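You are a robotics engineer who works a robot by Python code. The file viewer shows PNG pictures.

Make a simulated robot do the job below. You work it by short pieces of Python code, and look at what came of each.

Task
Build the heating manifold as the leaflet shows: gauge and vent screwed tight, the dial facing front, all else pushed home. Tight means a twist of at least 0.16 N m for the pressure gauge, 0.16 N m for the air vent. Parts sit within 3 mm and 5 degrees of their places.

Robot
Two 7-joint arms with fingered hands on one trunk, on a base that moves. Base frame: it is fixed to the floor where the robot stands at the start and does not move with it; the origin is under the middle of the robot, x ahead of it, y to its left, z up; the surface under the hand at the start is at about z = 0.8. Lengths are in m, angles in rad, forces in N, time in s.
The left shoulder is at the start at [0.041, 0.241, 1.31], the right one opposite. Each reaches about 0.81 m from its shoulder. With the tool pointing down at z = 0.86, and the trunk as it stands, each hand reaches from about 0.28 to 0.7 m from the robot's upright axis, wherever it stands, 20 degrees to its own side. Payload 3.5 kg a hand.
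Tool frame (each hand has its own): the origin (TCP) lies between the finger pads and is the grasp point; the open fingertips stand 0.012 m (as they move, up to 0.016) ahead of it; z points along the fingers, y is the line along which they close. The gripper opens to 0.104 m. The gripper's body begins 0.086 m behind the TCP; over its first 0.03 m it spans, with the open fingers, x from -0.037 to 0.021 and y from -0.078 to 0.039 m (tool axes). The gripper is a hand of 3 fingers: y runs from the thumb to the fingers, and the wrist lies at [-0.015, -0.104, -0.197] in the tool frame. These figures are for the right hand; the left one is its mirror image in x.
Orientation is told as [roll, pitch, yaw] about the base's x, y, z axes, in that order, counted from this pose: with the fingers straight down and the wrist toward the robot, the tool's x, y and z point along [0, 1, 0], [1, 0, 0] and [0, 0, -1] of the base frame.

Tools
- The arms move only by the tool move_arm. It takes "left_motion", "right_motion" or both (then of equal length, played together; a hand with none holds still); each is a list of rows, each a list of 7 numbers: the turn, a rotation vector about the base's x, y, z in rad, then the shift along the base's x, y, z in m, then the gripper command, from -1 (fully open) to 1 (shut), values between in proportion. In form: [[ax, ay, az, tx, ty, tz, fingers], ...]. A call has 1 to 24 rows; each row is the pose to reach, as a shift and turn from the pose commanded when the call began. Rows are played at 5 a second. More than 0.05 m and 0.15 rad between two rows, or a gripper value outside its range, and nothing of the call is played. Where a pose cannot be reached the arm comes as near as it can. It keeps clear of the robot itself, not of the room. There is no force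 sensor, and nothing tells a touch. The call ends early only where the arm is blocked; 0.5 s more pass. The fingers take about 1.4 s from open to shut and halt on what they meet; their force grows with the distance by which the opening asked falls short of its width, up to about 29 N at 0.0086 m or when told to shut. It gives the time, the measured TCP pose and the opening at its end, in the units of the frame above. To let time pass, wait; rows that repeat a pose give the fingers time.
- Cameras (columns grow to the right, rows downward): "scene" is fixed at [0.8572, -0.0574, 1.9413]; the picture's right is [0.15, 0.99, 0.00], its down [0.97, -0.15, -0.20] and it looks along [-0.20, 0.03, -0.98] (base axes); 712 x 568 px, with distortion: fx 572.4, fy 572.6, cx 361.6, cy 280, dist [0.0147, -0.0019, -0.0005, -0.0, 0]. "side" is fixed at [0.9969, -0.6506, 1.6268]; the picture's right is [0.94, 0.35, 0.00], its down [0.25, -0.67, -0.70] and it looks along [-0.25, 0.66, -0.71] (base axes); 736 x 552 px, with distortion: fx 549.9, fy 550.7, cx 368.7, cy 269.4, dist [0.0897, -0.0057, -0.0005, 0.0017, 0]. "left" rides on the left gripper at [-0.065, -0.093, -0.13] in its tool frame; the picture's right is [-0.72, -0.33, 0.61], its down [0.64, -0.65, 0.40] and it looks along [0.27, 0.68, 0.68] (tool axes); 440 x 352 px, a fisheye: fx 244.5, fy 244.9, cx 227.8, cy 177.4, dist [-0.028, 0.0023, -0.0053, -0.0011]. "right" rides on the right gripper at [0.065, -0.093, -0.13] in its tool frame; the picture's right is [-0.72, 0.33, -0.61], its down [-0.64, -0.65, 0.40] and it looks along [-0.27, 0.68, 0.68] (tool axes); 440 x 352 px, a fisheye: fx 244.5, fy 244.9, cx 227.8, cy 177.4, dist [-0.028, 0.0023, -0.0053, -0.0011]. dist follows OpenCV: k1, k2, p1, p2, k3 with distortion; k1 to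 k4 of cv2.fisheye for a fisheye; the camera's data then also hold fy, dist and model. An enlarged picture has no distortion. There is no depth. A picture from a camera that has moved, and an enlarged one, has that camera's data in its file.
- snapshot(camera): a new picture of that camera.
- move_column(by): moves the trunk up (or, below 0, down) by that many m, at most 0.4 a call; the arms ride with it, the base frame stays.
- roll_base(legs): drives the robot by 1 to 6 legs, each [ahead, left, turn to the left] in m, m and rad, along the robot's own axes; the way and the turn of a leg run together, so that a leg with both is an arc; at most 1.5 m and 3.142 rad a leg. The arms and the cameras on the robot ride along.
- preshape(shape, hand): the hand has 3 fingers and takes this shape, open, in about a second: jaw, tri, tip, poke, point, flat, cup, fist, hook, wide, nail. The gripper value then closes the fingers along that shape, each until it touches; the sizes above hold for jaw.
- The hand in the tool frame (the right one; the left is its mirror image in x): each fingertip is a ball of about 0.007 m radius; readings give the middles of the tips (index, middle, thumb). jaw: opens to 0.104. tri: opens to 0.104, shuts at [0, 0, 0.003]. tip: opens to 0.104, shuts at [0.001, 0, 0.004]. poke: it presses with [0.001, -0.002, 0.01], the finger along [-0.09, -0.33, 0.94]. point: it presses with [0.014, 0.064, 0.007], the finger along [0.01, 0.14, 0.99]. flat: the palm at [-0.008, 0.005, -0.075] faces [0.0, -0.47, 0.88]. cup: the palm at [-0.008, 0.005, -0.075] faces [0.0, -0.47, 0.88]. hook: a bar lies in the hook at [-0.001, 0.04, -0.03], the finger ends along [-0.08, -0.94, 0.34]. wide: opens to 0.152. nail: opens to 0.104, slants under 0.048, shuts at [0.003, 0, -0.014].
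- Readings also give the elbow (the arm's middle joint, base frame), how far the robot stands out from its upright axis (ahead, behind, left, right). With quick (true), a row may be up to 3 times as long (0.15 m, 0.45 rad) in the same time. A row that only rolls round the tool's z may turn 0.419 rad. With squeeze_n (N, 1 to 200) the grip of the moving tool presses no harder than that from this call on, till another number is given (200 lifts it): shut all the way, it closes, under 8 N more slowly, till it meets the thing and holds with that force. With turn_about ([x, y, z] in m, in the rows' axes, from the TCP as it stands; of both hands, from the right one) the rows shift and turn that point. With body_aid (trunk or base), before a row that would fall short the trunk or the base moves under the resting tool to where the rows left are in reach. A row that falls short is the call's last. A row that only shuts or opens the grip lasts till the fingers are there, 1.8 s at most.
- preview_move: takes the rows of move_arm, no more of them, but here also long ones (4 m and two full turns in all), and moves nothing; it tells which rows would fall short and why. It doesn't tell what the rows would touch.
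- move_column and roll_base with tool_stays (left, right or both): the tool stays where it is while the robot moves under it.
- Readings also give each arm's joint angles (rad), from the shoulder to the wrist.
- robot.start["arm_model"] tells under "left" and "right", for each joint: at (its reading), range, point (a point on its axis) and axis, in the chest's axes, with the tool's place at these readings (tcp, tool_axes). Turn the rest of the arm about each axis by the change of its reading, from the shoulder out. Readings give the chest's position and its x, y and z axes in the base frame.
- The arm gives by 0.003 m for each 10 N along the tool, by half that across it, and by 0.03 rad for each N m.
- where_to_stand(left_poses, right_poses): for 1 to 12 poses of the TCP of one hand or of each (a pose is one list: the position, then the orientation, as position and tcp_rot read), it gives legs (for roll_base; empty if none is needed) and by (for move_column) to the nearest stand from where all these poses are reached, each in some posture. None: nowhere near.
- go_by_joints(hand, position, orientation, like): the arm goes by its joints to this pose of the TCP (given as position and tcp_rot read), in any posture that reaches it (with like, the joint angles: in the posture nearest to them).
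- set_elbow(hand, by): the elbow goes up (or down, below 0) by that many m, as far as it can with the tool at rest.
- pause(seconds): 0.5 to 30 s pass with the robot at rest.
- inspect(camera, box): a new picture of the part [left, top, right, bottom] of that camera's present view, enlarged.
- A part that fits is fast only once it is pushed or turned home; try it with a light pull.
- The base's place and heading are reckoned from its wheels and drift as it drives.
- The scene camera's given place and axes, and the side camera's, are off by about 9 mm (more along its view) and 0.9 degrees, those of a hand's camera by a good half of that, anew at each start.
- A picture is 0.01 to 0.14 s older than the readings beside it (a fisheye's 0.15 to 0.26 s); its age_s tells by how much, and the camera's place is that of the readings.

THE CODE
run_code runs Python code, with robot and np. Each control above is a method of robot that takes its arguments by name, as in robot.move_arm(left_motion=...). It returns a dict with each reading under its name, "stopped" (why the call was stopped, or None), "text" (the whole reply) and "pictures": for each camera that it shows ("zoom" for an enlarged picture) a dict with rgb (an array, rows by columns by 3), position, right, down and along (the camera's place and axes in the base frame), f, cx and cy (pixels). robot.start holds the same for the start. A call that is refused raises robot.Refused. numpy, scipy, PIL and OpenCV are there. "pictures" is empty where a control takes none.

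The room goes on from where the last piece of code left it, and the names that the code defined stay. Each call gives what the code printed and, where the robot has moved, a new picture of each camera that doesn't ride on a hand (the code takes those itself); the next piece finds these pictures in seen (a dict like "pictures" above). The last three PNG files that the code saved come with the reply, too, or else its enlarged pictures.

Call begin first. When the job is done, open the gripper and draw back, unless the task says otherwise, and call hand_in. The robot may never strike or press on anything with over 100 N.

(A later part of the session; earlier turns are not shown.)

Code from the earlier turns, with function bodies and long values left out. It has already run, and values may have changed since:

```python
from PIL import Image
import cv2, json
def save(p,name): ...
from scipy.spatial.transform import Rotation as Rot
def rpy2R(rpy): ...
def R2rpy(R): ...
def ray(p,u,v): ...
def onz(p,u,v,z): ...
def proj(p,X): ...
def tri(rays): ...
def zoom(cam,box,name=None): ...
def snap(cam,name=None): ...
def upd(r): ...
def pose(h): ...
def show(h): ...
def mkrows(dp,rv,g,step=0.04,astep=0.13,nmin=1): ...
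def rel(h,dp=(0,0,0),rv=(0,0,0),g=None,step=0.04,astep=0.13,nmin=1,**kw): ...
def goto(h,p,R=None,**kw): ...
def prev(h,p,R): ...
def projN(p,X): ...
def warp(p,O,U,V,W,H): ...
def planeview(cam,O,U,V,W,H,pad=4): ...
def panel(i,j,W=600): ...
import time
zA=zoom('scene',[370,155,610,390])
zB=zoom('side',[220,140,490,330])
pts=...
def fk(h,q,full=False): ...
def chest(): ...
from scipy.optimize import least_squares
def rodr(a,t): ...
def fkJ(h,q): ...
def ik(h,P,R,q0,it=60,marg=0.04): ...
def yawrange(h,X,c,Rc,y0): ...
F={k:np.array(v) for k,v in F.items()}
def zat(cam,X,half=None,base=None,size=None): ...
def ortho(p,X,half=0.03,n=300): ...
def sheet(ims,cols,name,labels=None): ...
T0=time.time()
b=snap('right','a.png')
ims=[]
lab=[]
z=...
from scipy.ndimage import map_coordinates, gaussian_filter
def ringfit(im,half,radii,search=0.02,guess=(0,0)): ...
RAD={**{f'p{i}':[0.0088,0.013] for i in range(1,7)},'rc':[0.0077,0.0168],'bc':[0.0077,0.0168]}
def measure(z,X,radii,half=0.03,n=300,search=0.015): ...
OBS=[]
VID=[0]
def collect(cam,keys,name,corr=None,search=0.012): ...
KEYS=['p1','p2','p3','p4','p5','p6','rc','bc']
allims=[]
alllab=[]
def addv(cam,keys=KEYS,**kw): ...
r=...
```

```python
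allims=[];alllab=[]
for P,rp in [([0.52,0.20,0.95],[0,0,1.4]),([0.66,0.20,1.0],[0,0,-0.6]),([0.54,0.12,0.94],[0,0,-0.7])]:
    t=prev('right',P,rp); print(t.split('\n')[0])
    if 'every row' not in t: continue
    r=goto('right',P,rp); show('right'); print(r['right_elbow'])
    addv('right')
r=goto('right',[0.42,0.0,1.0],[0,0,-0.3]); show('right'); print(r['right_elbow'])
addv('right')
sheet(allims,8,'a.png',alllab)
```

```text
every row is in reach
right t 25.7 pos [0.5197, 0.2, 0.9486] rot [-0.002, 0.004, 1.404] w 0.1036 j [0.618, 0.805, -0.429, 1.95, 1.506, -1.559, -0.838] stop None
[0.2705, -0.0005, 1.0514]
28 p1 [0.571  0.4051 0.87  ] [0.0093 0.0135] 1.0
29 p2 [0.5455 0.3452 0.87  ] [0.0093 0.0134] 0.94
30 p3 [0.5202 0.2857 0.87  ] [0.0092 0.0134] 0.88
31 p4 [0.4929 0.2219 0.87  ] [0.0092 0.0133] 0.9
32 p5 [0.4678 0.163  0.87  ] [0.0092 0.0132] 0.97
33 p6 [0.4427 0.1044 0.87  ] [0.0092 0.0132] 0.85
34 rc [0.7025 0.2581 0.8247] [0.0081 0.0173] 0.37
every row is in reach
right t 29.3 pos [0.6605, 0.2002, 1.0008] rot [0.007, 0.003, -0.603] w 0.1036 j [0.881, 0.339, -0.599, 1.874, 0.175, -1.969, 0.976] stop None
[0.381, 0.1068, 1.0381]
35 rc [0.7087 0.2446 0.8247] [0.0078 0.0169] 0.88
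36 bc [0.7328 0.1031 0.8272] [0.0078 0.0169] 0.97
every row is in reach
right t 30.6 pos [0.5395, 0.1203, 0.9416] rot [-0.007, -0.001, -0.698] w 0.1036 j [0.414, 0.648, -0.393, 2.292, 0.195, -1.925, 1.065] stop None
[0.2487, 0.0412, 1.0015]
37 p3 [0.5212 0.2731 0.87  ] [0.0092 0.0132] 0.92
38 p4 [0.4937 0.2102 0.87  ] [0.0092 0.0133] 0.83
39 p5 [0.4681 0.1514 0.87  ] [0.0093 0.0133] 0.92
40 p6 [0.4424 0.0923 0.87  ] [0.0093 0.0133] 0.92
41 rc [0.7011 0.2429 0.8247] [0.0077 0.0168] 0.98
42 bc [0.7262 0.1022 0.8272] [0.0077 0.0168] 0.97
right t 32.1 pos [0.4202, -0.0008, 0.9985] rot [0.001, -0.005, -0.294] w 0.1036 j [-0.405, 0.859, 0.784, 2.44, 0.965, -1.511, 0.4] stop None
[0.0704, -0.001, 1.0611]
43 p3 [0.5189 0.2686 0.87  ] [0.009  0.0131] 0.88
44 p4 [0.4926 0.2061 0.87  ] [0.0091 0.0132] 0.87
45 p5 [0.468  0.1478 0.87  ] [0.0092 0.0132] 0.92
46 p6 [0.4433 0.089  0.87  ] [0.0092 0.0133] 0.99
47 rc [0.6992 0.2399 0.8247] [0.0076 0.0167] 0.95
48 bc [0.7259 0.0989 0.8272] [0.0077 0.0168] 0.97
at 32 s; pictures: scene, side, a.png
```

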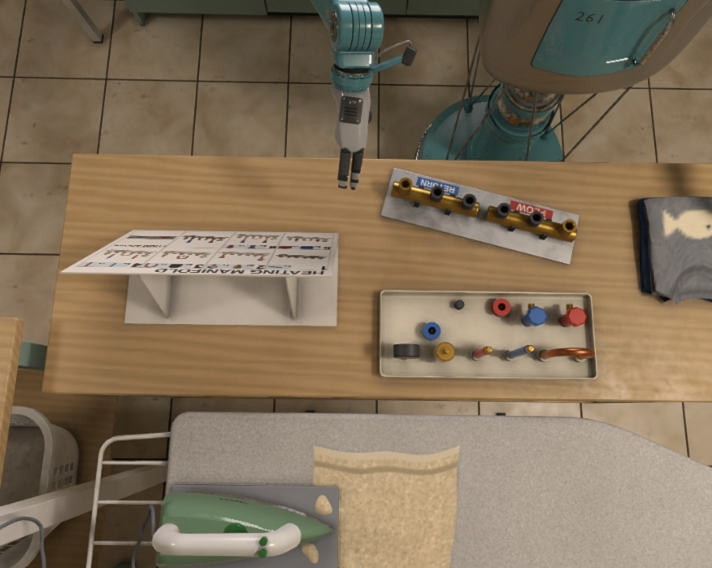

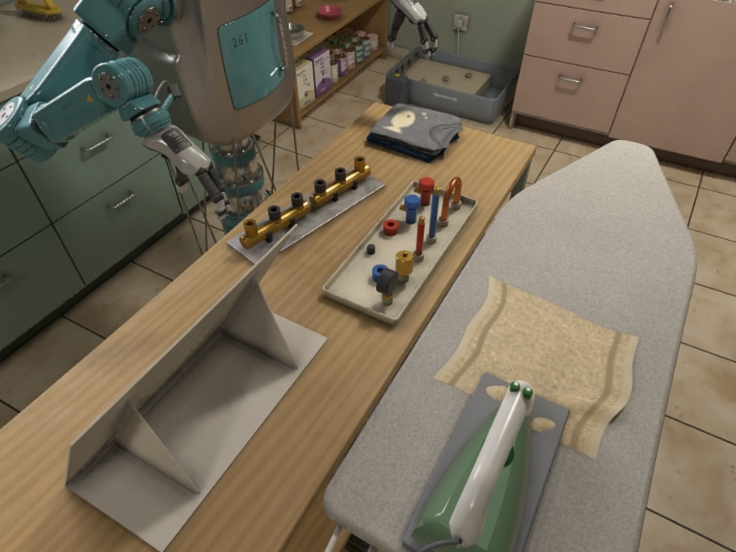

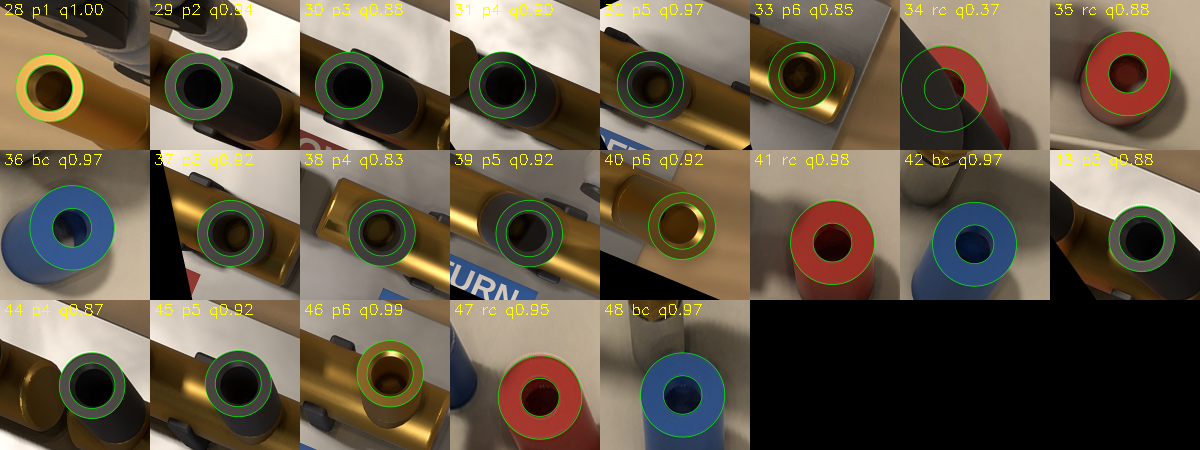

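```python
allims=[];alllab=[]
addv('scene',search=0.022); addv('side',search=0.025)
for P,rp in [([0.62,0.52,1.0],[0,0,-0.2]),([0.62,0.40,1.0],[0,0,-1.0]),([0.70,0.46,1.02],[0,0,-0.3]),([0.56,0.50,0.96],[0,0,-1.2])]:
    t=prev('left',P,rp); print(t.split('\n')[0])
    if 'every row' not in t: continue
    r=goto('left',P,rp); show('left'); print(r['left_elbow'])
    addv('left')
sheet(allims,8,'a.png',alllab)
```

```text
49 p1 [0.595  0.3906 0.87  ] [0.0092 0.0133] 0.88
50 p2 [0.5689 0.3314 0.87  ] [0.0093 0.0134] 0.83
51 p3 [0.5427 0.2721 0.87  ] [0.0093 0.0134] 0.9
52 p4 [0.5146 0.2082 0.87  ] [0.0093 0.0134] 0.85
53 p5 [0.4885 0.1489 0.87  ] [0.0093 0.0134] 0.87
54 p6 [0.4623 0.0895 0.87  ] [0.0093 0.0134] 0.78
55 rc [0.7267 0.2413 0.8247] [0.0078 0.0171] 0.86
56 bc [0.7529 0.0969 0.8272] [0.0077 0.0171] 0.83
57 p1 [0.5831 0.3842 0.87  ] [0.0091 0.0132] 0.74
58 p2 [0.5575 0.3254 0.87  ] [0.009  0.0133] 0.74
59 p3 [0.5317 0.2666 0.87  ] [0.0089 0.0133] 0.65
60 p4 [0.5041 0.2032 0.87  ] [0.0089 0.0133] 0.69
61 p5 [0.4783 0.1443 0.87  ] [0.009  0.0133] 0.74
62 p6 [0.4525 0.0853 0.87  ] [0.0092 0.0133] 0.81
63 rc [0.7147 0.2365 0.8247] [0.0076 0.0169] 0.92
64 bc [0.742  0.0922 0.8272] [0.0077 0.0168] 0.65
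every row is in reach
left t 34.0 pos [0.6195, 0.5188, 1.0018] rot [-0.003, -0.001, -0.198] w 0.1039 j [0.85, 0.431, -0.768, 2.231, 0.424, -1.941, 0.929] stop None
[0.4701, 0.7765, 1.0338]
65 p1 [0.5666 0.3993 0.87  ] [0.0093 0.0134] 0.99
66 rc [0.6977 0.2514 0.8247] [0.0078 0.017 ] 0.97
67 bc [0.723  0.1108 0.8272] [0.0074 0.0168] 0.62
every row is in reach
left t 35.9 pos [0.6213, 0.3999, 0.9996] rot [0.002, 0.003, -1.006] w 0.1039 j [0.993, 0.278, -0.852, 1.892, 0.787, -1.541, 0.279] stop None
[0.5008, 0.723, 1.0563]
68 p1 [0.5686 0.4019 0.87  ] [0.0093 0.0134] 0.99
69 p2 [0.5425 0.3426 0.87  ] [0.0093 0.0134] 0.92
70 p3 [0.5164 0.2834 0.87  ] [0.0093 0.0134] 0.78
71 p4 [0.4882 0.2196 0.87  ] [0.0093 0.0134] 0.78
72 p5 [0.462  0.1601 0.87  ] [0.0093 0.0135] 0.82
73 p6 [0.4359 0.1007 0.87  ] [0.0092 0.0136] 0.82
74 rc [0.6986 0.2531 0.8247] [0.0078 0.017 ] 0.99
75 bc [0.7229 0.1121 0.8272] [0.0077 0.0169] 0.96
every row is in reach
left t 37.5 pos [0.6997, 0.4597, 1.0183] rot [-0.004, -0.001, -0.295] w 0.1039 j [1.051, 0.279, -0.801, 1.812, 0.476, -1.744, 0.763] stop None
[0.5079, 0.7244, 1.0701]
76 p1 [0.5691 0.4006 0.87  ] [0.0093 0.0134] 0.94
77 rc [0.7013 0.2537 0.8247] [0.0078 0.017 ] 0.94
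78 bc [0.7283 0.1128 0.8272] [0.0077 0.0169] 0.94
every row is in reach
left t 39.2 pos [0.5604, 0.5003, 0.9622] rot [0.004, -0.005, -1.201] w 0.1039 j [0.756, 0.651, -0.757, 2.232, 0.986, -1.415, 0.089] stop None
[0.4445, 0.8378, 1.0407]
79 p1 [0.5655 0.3852 0.87  ] [0.0092 0.0134] 0.1
80 p2 [0.5415 0.3246 0.87  ] [0.0095 0.0135] 0.09
81 rc [0.7146 0.2578 0.8247] [0.0077 0.0171] 0.14
82 bc [0.7301 0.1104 0.8272] [0.0078 0.0169] 0.16
at 39 s; pictures: scene, side, a.png
```

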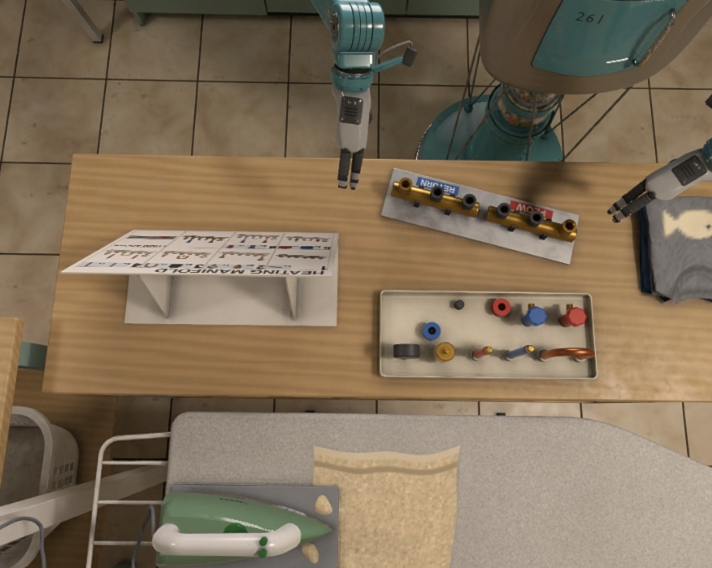

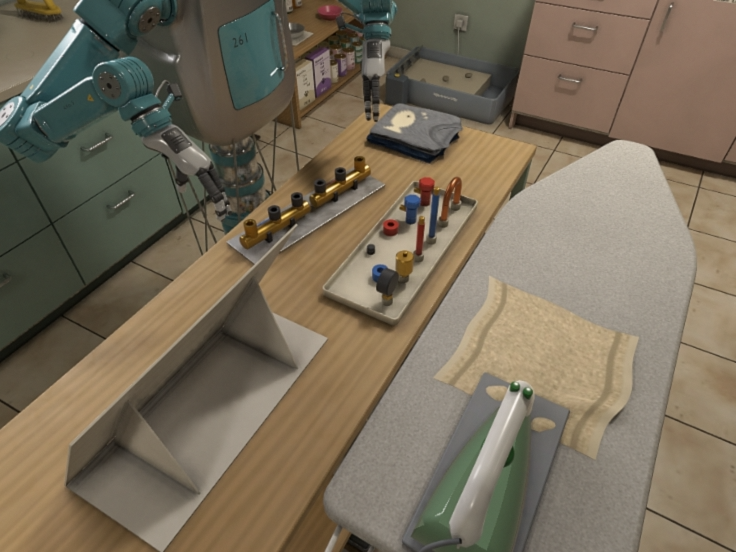

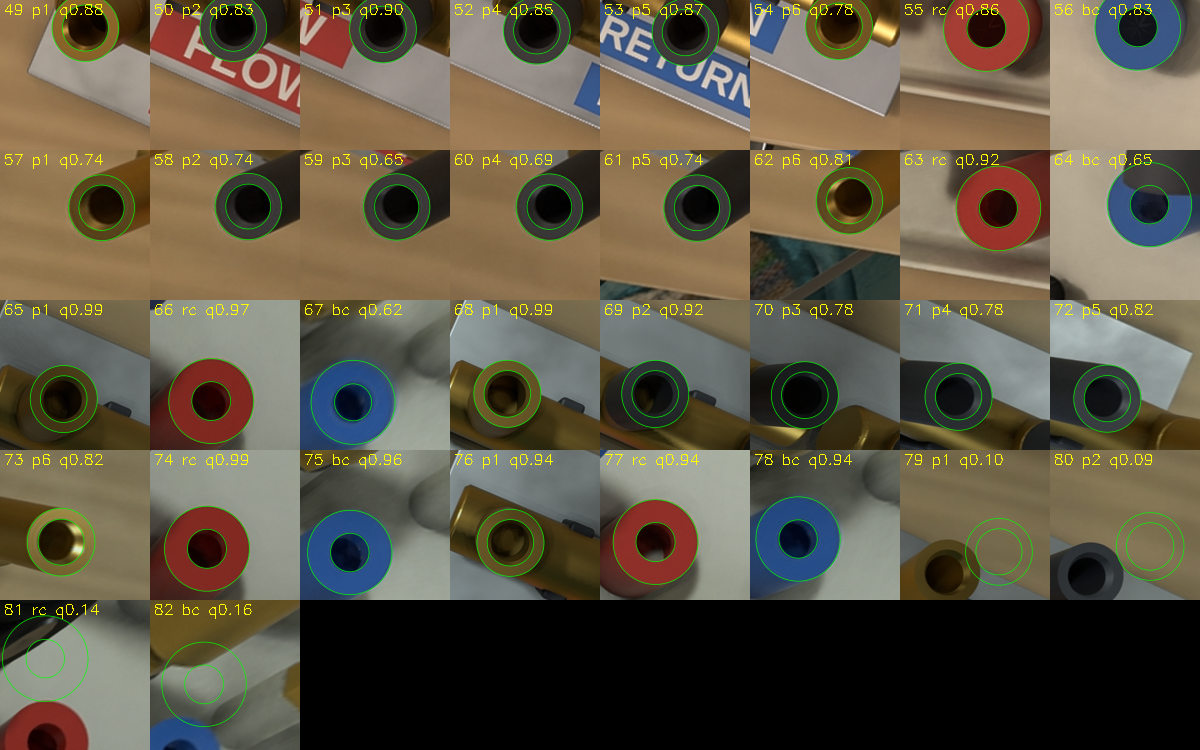

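```python
OBS[:]=[o for o in OBS if o['q']>0.6]
allims=[];alllab=[]
b0=snap('left')
r=upd(robot.pause(seconds=0.5)); show('left')
b1=snap('left')
print(b0['position'],b1['position'],b0['along'],b1['along'],b0['age_s'])
Image.fromarray(np.hstack([b0['rgb'],b1['rgb']])).save('b.png')
addv('left',search=0.025)
sheet(allims,8,'a.png',alllab)
```

```text
left t 39.7 pos [0.5605, 0.5002, 0.9622] rot [0.003, -0.003, -1.2] w 0.1039 j [0.756, 0.651, -0.757, 2.231, 0.988, -1.417, 0.093] stop None
[0.4636 0.5638 1.0912] [0.4635 0.5633 1.0914] [ 0.5002 -0.5417 -0.6755] [ 0.5015 -0.5402 -0.6758] 0.207
78 p1 [0.5663 0.403  0.87  ] [0.0092 0.0133] 0.92
79 p2 [0.5407 0.3443 0.87  ] [0.0092 0.0133] 0.88
80 p3 [0.5153 0.2853 0.87  ] [0.0092 0.0133] 0.9
81 p4 [0.4878 0.222  0.87  ] [0.0091 0.0133] 0.85
82 p5 [0.4623 0.1628 0.87  ] [0.0091 0.0133] 0.85
83 p6 [0.4369 0.104  0.87  ] [0.009  0.0134] 0.84
84 rc [0.6964 0.2568 0.8247] [0.0077 0.0169] 0.97
85 bc [0.7209 0.1183 0.8272] [0.0075 0.0167] 0.82
at 40 s; pictures: scene, side, b.png, a.png
```

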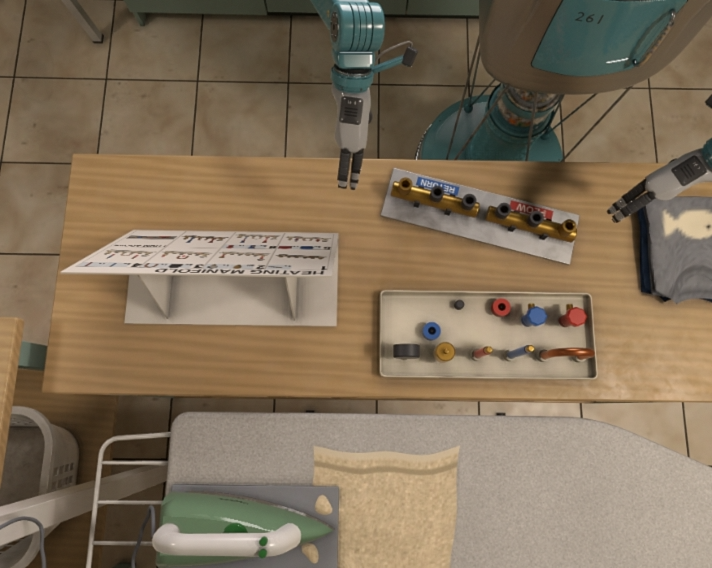

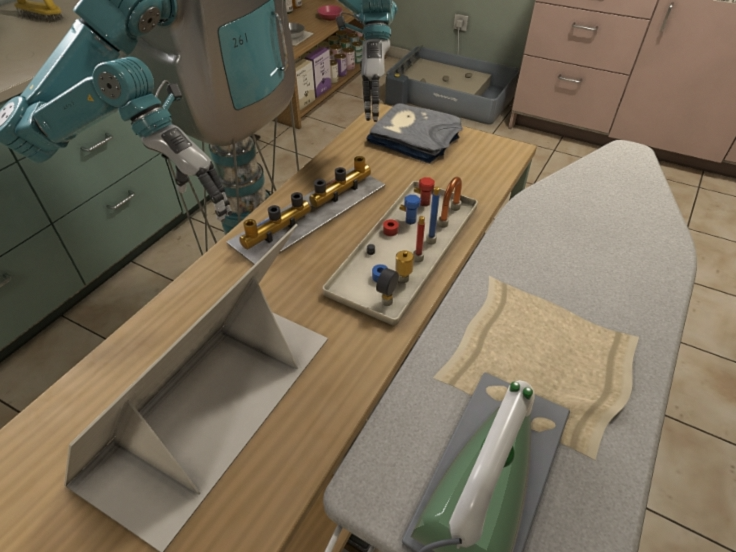

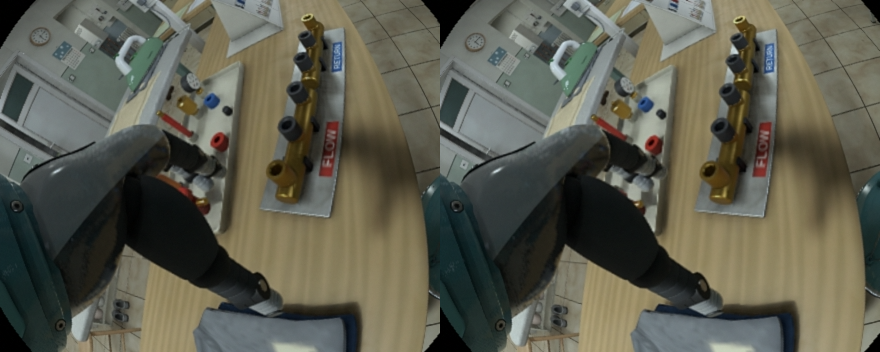

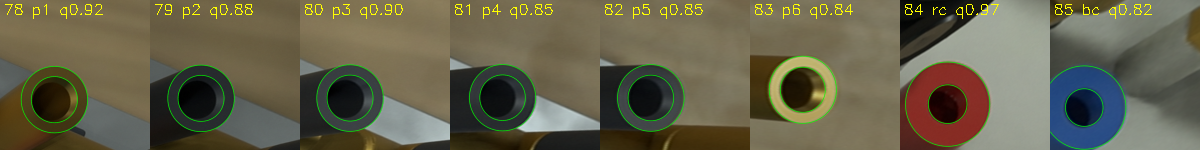

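```python
OLD=list(OBS)
OBS[:]=[o for o in OBS if o['cam'] in('scene','side') or o['view']==VID[0]]
def wait(s=0.6): return upd(robot.pause(seconds=s))
import io,contextlib
allims=[];alllab=[]
def quiet(f,*a,**k):
    with contextlib.redirect_stdout(io.StringIO()): return f(*a,**k)
for P,rp in [([0.70,0.46,1.02],[0,0,-0.3]),([0.62,0.40,1.0],[0,0,-1.0]),([0.62,0.30,1.0],[0,0,-1.5]),([0.60,0.56,1.02],[0,0,-0.2])]:
    t=prev('left',P,rp); print(t.split('\n')[0])
    if 'every row' not in t: continue
    r=goto('left',P,rp); wait(); show('left')
    quiet(addv,'left',search=0.018)
sheet(allims,8,'a.png',alllab)
```

```text
every row is in reach
left t 42.2 pos [0.6999, 0.4603, 1.0199] rot [0.0, -0.005, -0.301] w 0.1039 j [1.049, 0.278, -0.798, 1.815, 0.473, -1.744, 0.752] stop None
every row is in reach
left t 44.4 pos [0.6213, 0.4006, 0.9995] rot [-0.001, 0.0, -0.997] w 0.1039 j [0.993, 0.279, -0.853, 1.895, 0.785, -1.541, 0.29] stop None
every row is in reach
left t 46.3 pos [0.6189, 0.2987, 0.9998] rot [0.001, 0.005, -1.501] w 0.1039 j [1.157, 0.005, -0.923, 1.412, 1.045, -1.403, -0.258] stop None
every row is in reach
left t 49.5 pos [0.6002, 0.561, 1.0202] rot [0.0, 0.003, -0.203] w 0.1039 j [0.955, 0.665, -0.82, 2.379, 0.654, -1.901, 1.086] stop None
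at 49 s; pictures: scene, side, a.png
```

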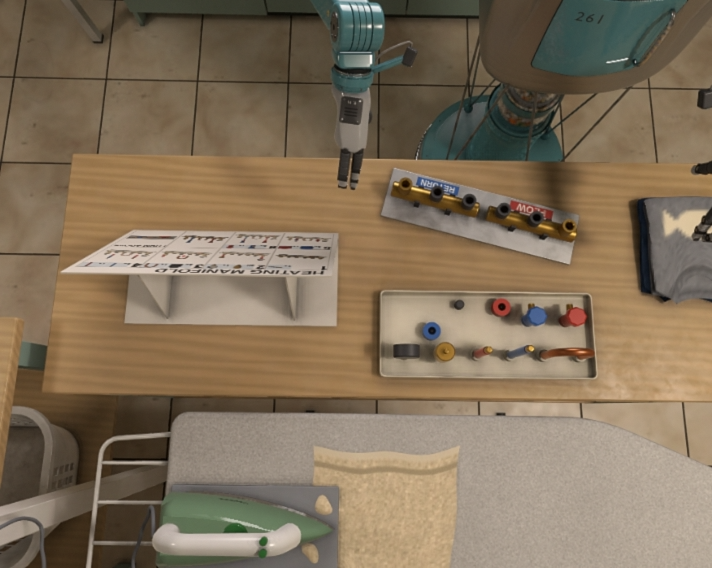

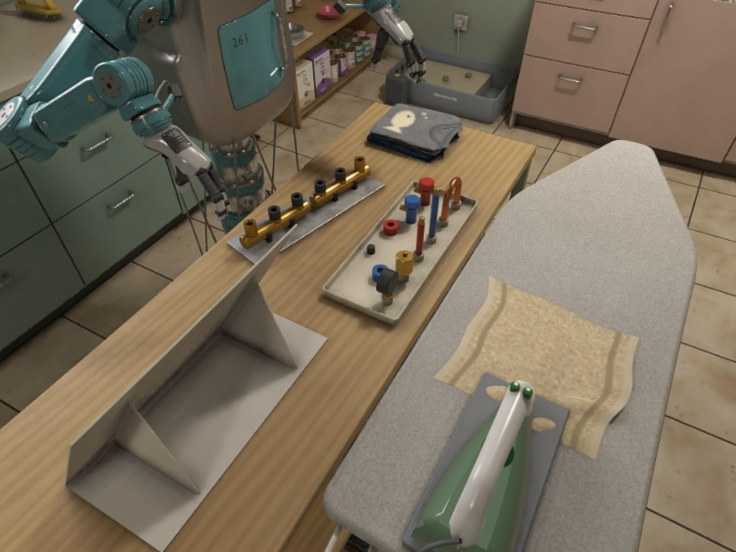

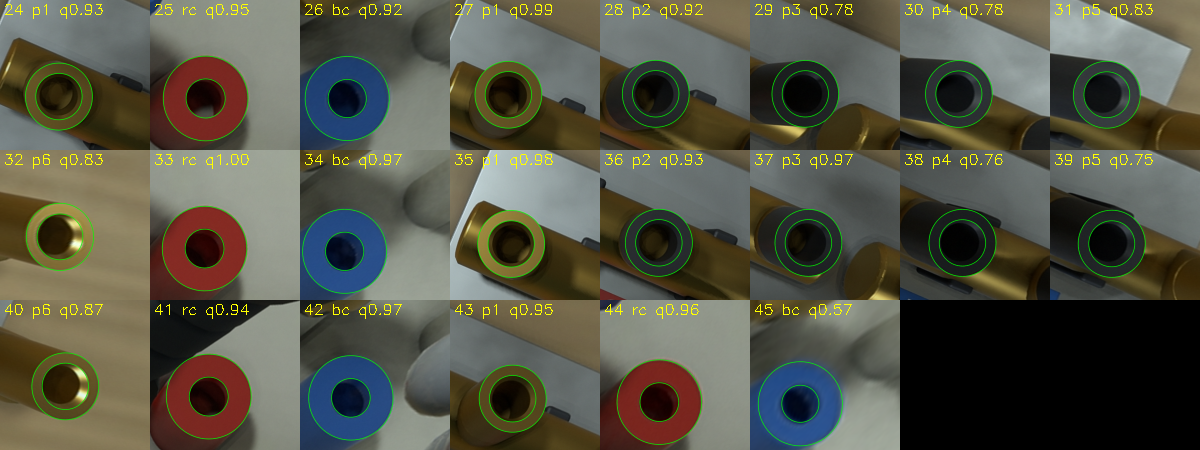

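```python
allims=[];alllab=[]
wait(); quiet(addv,'right',search=0.018)
for P,rp in [([0.54,0.12,0.94],[0,0,-0.7]),([0.52,0.10,0.97],[0,0,0.3]),([0.52,0.20,0.95],[0,0,1.4]),([0.56,0.33,0.97],[0,0,0.9]),([0.62,0.30,1.0],[0,0,0.2]),([0.66,0.20,1.0],[0,0,-0.6]),([0.70,0.17,1.02],[0,0,0.0]),([0.56,0.20,0.95],[0,0,-0.2])]:
    t=prev('right',P,rp)
    if 'every row' not in t: print(t); continue
    r=goto('right',P,rp); wait(); show('right')
    quiet(addv,'right',search=0.018)
sheet(allims,8,'a.png',alllab)
```

```text
right t 52.1 pos [0.5414, 0.1189, 0.9399] rot [0.0, 0.007, -0.704] w 0.1036 j [0.45, 0.721, -0.45, 2.281, 0.267, -1.895, 1.154] stop None
right t 54.6 pos [0.52, 0.1008, 0.9698] rot [0.002, 0.003, 0.302] w 0.1036 j [0.195, 1.182, -0.113, 2.232, 1.117, -1.162, 0.22] stop None
right t 57.4 pos [0.5193, 0.2002, 0.9501] rot [0.001, -0.006, 1.4] w 0.1036 j [0.656, 0.871, -0.51, 1.95, 1.56, -1.478, -0.836] stop None
right t 59.2 pos [0.5582, 0.331, 0.9693] rot [-0.003, 0.001, 0.901] w 0.1036 j [0.791, 0.55, -0.723, 2.119, 0.99, -1.473, 0.019] stop None
right t 61.3 pos [0.6205, 0.2993, 1.0012] rot [0.004, 0.001, 0.201] w 0.1036 j [0.88, 0.428, -0.712, 2.063, 0.59, -1.707, 0.597] stop None
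right t 63.7 pos [0.6612, 0.1997, 0.999] rot [-0.005, 0.0, -0.603] w 0.1036 j [0.92, 0.382, -0.663, 1.868, 0.23, -1.958, 1.033] stop None
right t 66.0 pos [0.6997, 0.1688, 1.0205] rot [0.006, -0.001, 0.0] w 0.1036 j [0.981, 0.524, -0.545, 1.712, 0.648, -1.583, 0.424] stop None
right t 68.0 pos [0.56, 0.2013, 0.9507] rot [0.003, 0.001, -0.197] w 0.1036 j [0.543, 0.654, -0.56, 2.306, 0.394, -1.744, 0.848] stop None
at 68 s; pictures: scene, side, a.png
```

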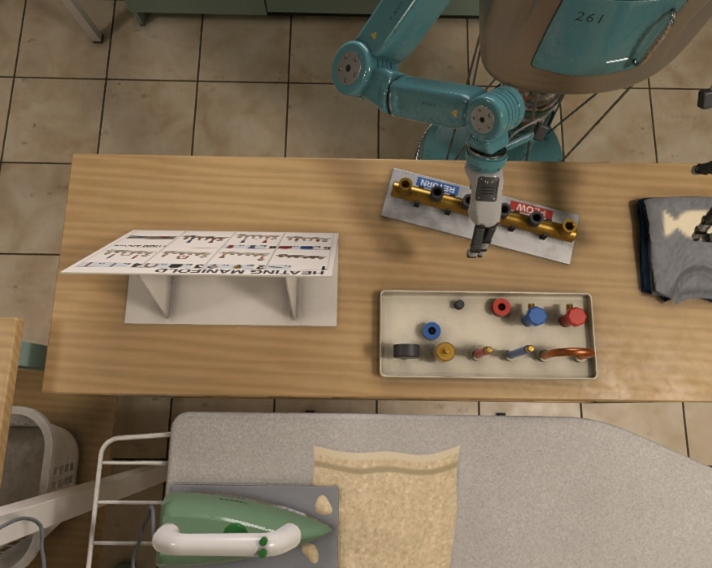

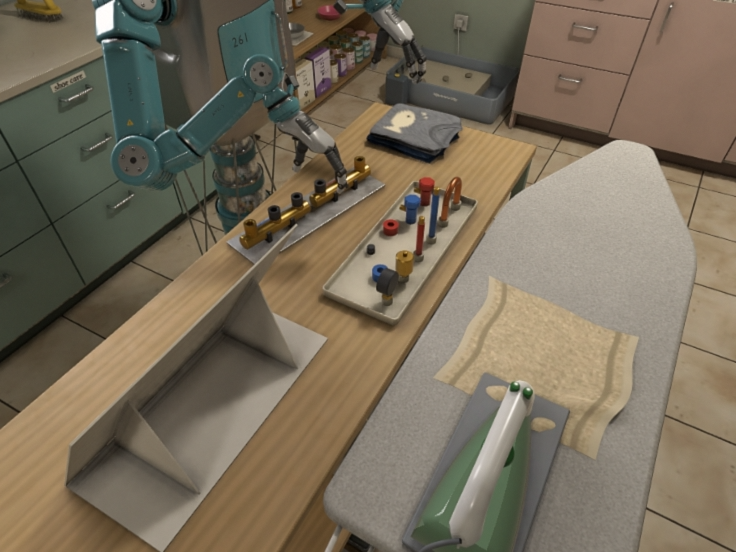

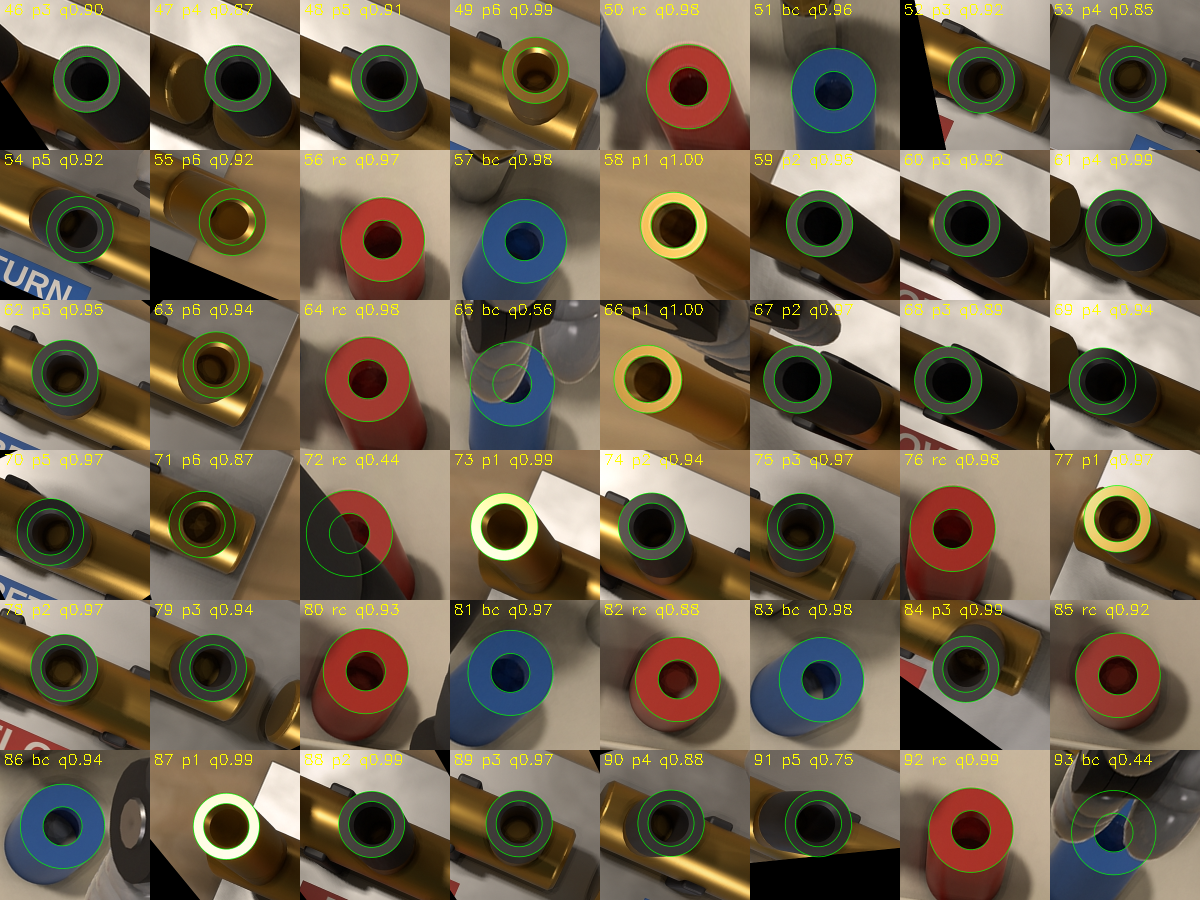

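```python
CAMS=['right','left','scene','side']
def camM(p):
    M=np.array([p['right'],p['down'],p['along']]).T
    u,_,vt=np.linalg.svd(M); return u@vt
def applyc(p,c,dv=None):
    M=camM(p); q=dict(p); pos=np.array(p['position'])+M@c[:3]; M=M@Rot.from_rotvec(c[3:6]).as_matrix()
    if dv is not None: pos=pos+dv[:3]; M=Rot.from_rotvec(dv[3:]).as_matrix()@M
    q['position']=pos; q['right'],q['down'],q['along']=M.T; return q
def bundle(obs,keys,sv=(0.0005,0.002)):
    views=sorted({o['view'] for o in obs if o['cam'] in('left','right')})
    nv=len(views); nk=len(keys)
    def unp(x): return {c:x[6*i:6*i+6] for i,c in enumerate(CAMS)},{k:x[24+3*i:27+3*i] for i,k in enumerate(keys)},{v:x[24+3*nk+6*i:30+3*nk+6*i] for i,v in enumerate(views)}
    def res(x,raw=False):
        C,P,V=unp(x); out=[]
        for o in obs:
            q=applyc(o['p'],C[o['cam']],V.get(o['view'])); X=P[o['key']]
            out.append((projN(q,X)-o['uv'])/q['f']*np.linalg.norm(X-q['position'])/0.00012)
        if raw: return np.array(out)*0.12
        for c in CAMS:
            s=(0.005,0.008) if c in('left','right') else (0.02,0.02)
            out.append(np.r_[C[c][:3]/s[0],C[c][3:]/s[1]])
        for v in views: out.append(np.r_[V[v][:3]/sv[0],V[v][3:]/sv[1]])
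        out.append(np.array([(P[f'p{i}'][2]-P['p1'][2])/0.0002 for i in range(2,7)]))
        return np.concatenate(out)
    x0=np.r_[np.zeros(24),np.concatenate([F[k] for k in keys]),np.zeros(6*nv)]
    o=least_squares(res,x0,loss='soft_l1',f_scale=2.0,x_scale=0.001)
    cov=np.linalg.inv(o.jac.T@o.jac); sd_=np.sqrt(np.diag(cov))
    return unp(o.x),unp(sd_),res(o.x,True)
good=[o for o in OBS if o['q']>0.6]
(C,P,V),(sC,sP,sV),rs=bundle(good,KEYS)
for c in CAMS: print(c,C[c],sC[c])
for k in KEYS: print(k,P[k],sP[k])
for v in V: print(v,V[v]*1000)
for c in CAMS: print(c,'rms mm',np.sqrt((rs[[o['cam']==c for o in good]]**2).mean()))
print([round(np.linalg.norm(P[f'p{i}']-P[f'p{i+1}']),5) for i in range(1,6)])
```

```text
right [-0.0021  0.0036 -0.0055  0.0023 -0.0101 -0.0021] [0.0022 0.0015 0.0025 0.0012 0.0013 0.0013]
left [-0.0001 -0.0004  0.0015 -0.0029 -0.0019 -0.0028] [0.0022 0.0015 0.0025 0.0015 0.0015 0.0014]
scene [-0.0036 -0.0038  0.0096  0.0154  0.0082 -0.0105] [0.0024 0.0057 0.0039 0.0049 0.0021 0.0015]
side [-0.0045  0.001   0.0064  0.008  -0.0017 -0.0015] [0.0021 0.003  0.0031 0.0012 0.0016 0.0011]
p1 [0.5693 0.4002 0.867 ] [0.0004 0.0004 0.0036]
p2 [0.5437 0.3404 0.867 ] [0.0004 0.0004 0.0036]
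p3 [0.5181 0.2806 0.867 ] [0.0003 0.0003 0.0036]
p4 [0.4906 0.2162 0.8669] [0.0003 0.0003 0.0036]
p5 [0.465  0.1564 0.867 ] [0.0004 0.0003 0.0036]
p6 [0.4395 0.0966 0.867 ] [0.0004 0.0004 0.0036]
rc [0.7023 0.2515 0.8202] [0.0005 0.0004 0.0036]
bc [0.7299 0.1071 0.8203] [0.0006 0.0005 0.0036]
17 [ 0.6393 -0.2267  0.4115 -0.5611  1.0673 -0.6298]
18 [ 0.2965 -0.5714 -0.3275 -0.4073 -0.4492 -0.8361]
19 [-0.6461 -0.0488 -0.0476 -0.8339 -0.1644  0.6265]
20 [-0.0085  0.3539 -0.0225  2.1575 -0.4514  0.0444]
21 [-0.1287  0.5381  0.0004  1.1064 -0.6242  1.0832]
22 [ 0.2679  0.4891  0.294  -0.2071 -0.7408  0.5887]
23 [ 0.448   0.0716  0.0086  0.8189 -0.202  -1.4465]
24 [-0.224  -0.9882  0.6864 -0.7977 -1.1467  0.0864]
25 [-0.1305  0.2996 -0.4767 -1.3049  1.5457  0.0657]
26 [ 0.2272  0.1346 -0.5015  0.1778  1.0758  0.409 ]
27 [-1.0464  0.5401 -0.3837  0.1825  0.8784  0.3527]
28 [-0.1555  0.1682  0.1107  0.1012  0.4963 -0.0019]
29 [ 0.4879 -0.4171 -0.0515 -1.4222 -2.5658  0.6682]
30 [-0.2472 -0.6175  0.35   -0.2584  0.4664 -0.4089]
right rms mm 0.03252100660740109
left rms mm 0.04685703789365073
scene rms mm 0.03240367856628005
side rms mm 0.031429600693731616
[np.float64(0.065), np.float64(0.06505), np.float64(0.07004), np.float64(0.06507), np.float64(0.06502)]
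at 68 s; pictures: none, as the robot has not moved
```

```python
CAL=C
def corr(p,cam): return applyc(p,CAL[cam])
for k in KEYS: F[k]=P[k]
allims=[];alllab=[]
for Pp,rp in [([0.62,0.20,0.97],[0,-0.55,0.0]),([0.52,0.18,0.97],[0.55,0,0.2]),([0.52,0.20,0.96],[-0.5,0.0,0.3]),([0.52,0.18,0.94],[0,0.35,0.3])]:
    t=prev('right',Pp,rp)
    if 'every row' not in t: print(t); continue
    r=goto('right',Pp,rp); wait(); show('right'); print(r['right_elbow'])
    quiet(addv,'right',corr=corr,search=0.008)
sheet(allims,8,'a.png',alllab)
good=[o for o in OBS if o['q']>0.6]
(C,P,V),(sC,sP,sV),rs=bundle(good,KEYS)
for c in CAMS: print(c,C[c],sC[c])
for k in KEYS: print(k,P[k],sP[k])
for c in CAMS: print(c,'rms mm',np.sqrt((rs[[o['cam']==c for o in good]]**2).mean()))
```

```text
right t 69.9 pos [0.6204, 0.2005, 0.9693] rot [-0.006, -0.548, -0.004] w 0.1036 j [0.314, 0.773, -0.56, 2.29, -0.038, -1.021, 0.869] stop None
[0.2191, 0.0193, 1.0133]
right t 72.4 pos [0.5201, 0.1797, 0.9691] rot [0.548, -0.001, 0.194] w 0.1036 j [0.394, 1.299, -0.494, 2.121, 1.56, -0.77, 0.358] stop None
[0.1811, -0.0649, 1.1442]
right t 75.1 pos [0.5201, 0.2, 0.961] rot [-0.489, 0.002, 0.304] w 0.1036 j [0.749, 0.833, -0.99, 2.506, 0.264, -1.765, 0.552] stop None
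[0.2887, 0.0006, 1.0609]
right t 77.1 pos [0.5201, 0.1791, 0.9403] rot [-0.007, 0.355, 0.296] w 0.1036 j [0.791, 0.876, -0.73, 2.129, 1.009, -1.648, 0.464] stop None
[0.2884, -0.0167, 1.0798]
right [ 0.0016  0.0011 -0.0095  0.0019 -0.0102 -0.0024] [0.0005 0.0004 0.0006 0.001  0.0011 0.0011]
left [-0.0038 -0.0031 -0.0024 -0.0031 -0.0015 -0.0028] [0.0006 0.0005 0.0007 0.0014 0.0014 0.0013]
scene [-0.0034 -0.0035  0.0046  0.0169  0.0081 -0.0105] [0.0023 0.0056 0.0019 0.0048 0.002  0.0013]
side [-0.0042 -0.003   0.003   0.0084 -0.002  -0.0012] [0.0019 0.0015 0.0018 0.0011 0.0015 0.001 ]
p1 [0.5692 0.4    0.8732] [0.0004 0.0004 0.0008]
p2 [0.5437 0.3403 0.8732] [0.0004 0.0003 0.0008]
p3 [0.5181 0.2805 0.8732] [0.0003 0.0003 0.0008]
p4 [0.4906 0.2161 0.8732] [0.0003 0.0003 0.0008]
p5 [0.4651 0.1564 0.8732] [0.0003 0.0003 0.0008]
p6 [0.4395 0.0966 0.8732] [0.0004 0.0004 0.0008]
rc [0.7021 0.2514 0.8264] [0.0005 0.0004 0.0008]
bc [0.7297 0.1071 0.8264] [0.0005 0.0005 0.0008]
right rms mm 0.040514002182690155
left rms mm 0.04813539132761237
scene rms mm 0.02496207583496654
side rms mm 0.027176036961396643
at 77 s; pictures: scene, side, a.png
```

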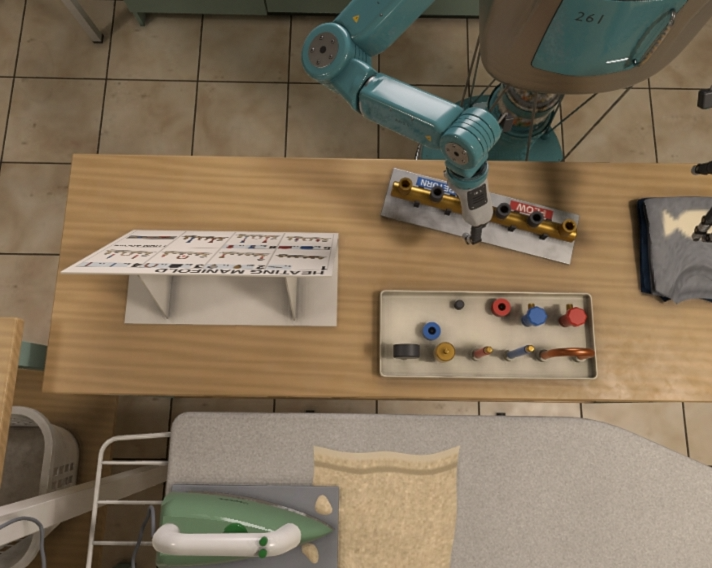

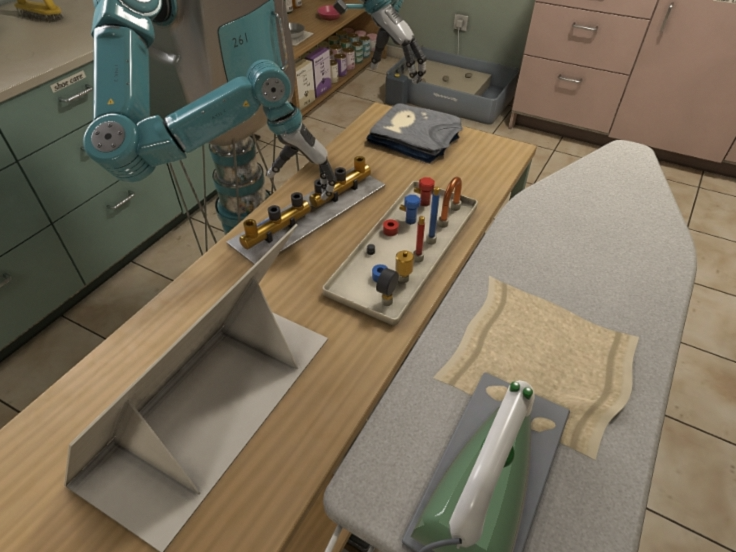

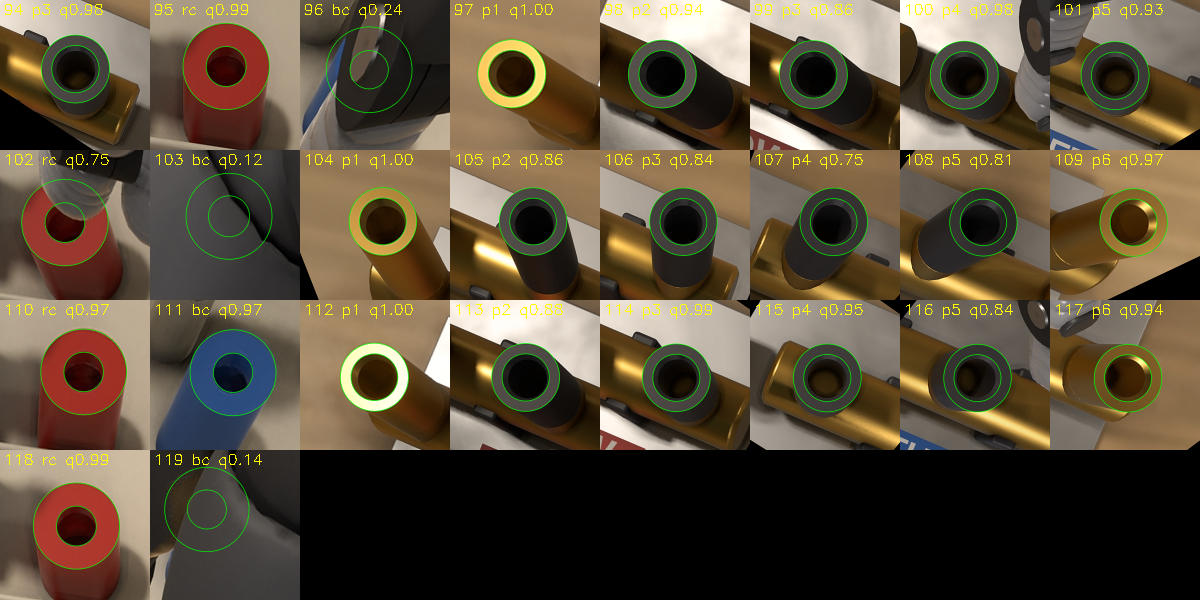

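```python
CAL=C
for k in KEYS: F[k]=P[k]
import pickle; pickle.dump((CAL,F),open('cal.pkl','wb'))
def view(cam,X,size=None,base=None):
    b=corr(snap(cam),cam) if base is None else base
    z=zat(cam,X,base=b,size=size)
    return None if z is None else corr(z,cam)
def elev(p,X,w=0.08,h=0.12,s=0.0002,grid=True,az=None):
    X=np.array(X,float); d=X-p['position']; d[2]=0; d/=np.linalg.norm(d)
    if az is not None: d=np.array([np.cos(az),np.sin(az),0])
    rt=np.array([d[1],-d[0],0]); W=int(round(w/s));H=int(round(h/s))
    im=warp(p,X-rt*w/2+np.array([0,0,h/2]),rt*w,np.array([0,0,-h]),W,H).copy()
    if grid:
        for z in np.arange(np.ceil((X[2]-h/2)*100),(X[2]+h/2)*100+0.01)/100:
            v=int(round((X[2]+h/2-z)/s)); cv2.line(im,(0,v),(10,v),(0,255,0),1); cv2.line(im,(W//2-4,v),(W//2+4,v),(0,255,0),1); cv2.putText(im,f'{z:.2f}',(12,v+4),cv2.FONT_HERSHEY_SIMPLEX,0.4,(0,255,0),1)
        for k in range(-int(w/2/0.005),int(w/2/0.005)+1):
            u=int(round(W/2+k*0.005/s)); cv2.line(im,(u,H-(12 if k%2==0 else 6)),(u,H),(0,255,0),1)
        im[::6,W//2]=(0,255,0)
    return im
def orthog(p,X,half=0.03,n=400,circles=()):
    im=ortho(p,X,half,n).copy(); s=2*half/n
    im[::4,n//2]=(0,255,0); im[n//2,::4]=(0,255,0)
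    for r in circles:
        for t in np.linspace(0,2*np.pi,48,endpoint=False): cv2.circle(im,(int(round(n/2+r/s*np.cos(t))),int(round(n/2+r/s*np.sin(t)))),0,(0,255,255),1)
    return im
r=goto('right',[0.67,0.07,0.95],[0,-0.2,-0.35]); wait(); show('right')
zA2=corr(zA,'scene'); zB2=corr(zB,'side')
for k in ['vent','rp','bp','rv','bv','cap']:
    a,b=pts[k]; X,e=tri([ray(zA2,*a),ray(zB2,*b)]); F[k]=X; print(k,X,np.round(e[0],4))
F['g']=tri([ray(zA2,153,474),ray(zB2,457,401)])[0]; print(F['g'])
ims=[]
for k in ['g','vent']:
    X=np.r_[F[k][:2],0.85]
    for cam in ['right','side']:
        ims.append(elev(view(cam,X,size=0.12),X,w=0.07,h=0.11))
sheet(ims,4,'a.png')
snap('right','b.png');
```

```text
right t 79.5 pos [0.6687, 0.0709, 0.9486] rot [-0.001, -0.204, -0.349] w 0.1036 j [0.679, 0.829, -0.595, 1.881, 0.38, -1.264, 0.857] stop None
vent [0.7765 0.1183 0.8822] 0.0003
rp [0.7871 0.1869 0.9207] 0.0
bp [0.7971 0.2512 0.9508] 0.0002
rv [0.7459 0.3743 0.8705] 0.0002
bv [0.7344 0.301  0.8706] 0.0004
cap [0.6855 0.1699 0.8239] 0.0005
[0.7645 0.0479 0.8633]
at 79 s; pictures: scene, side, a.png, b.png
```

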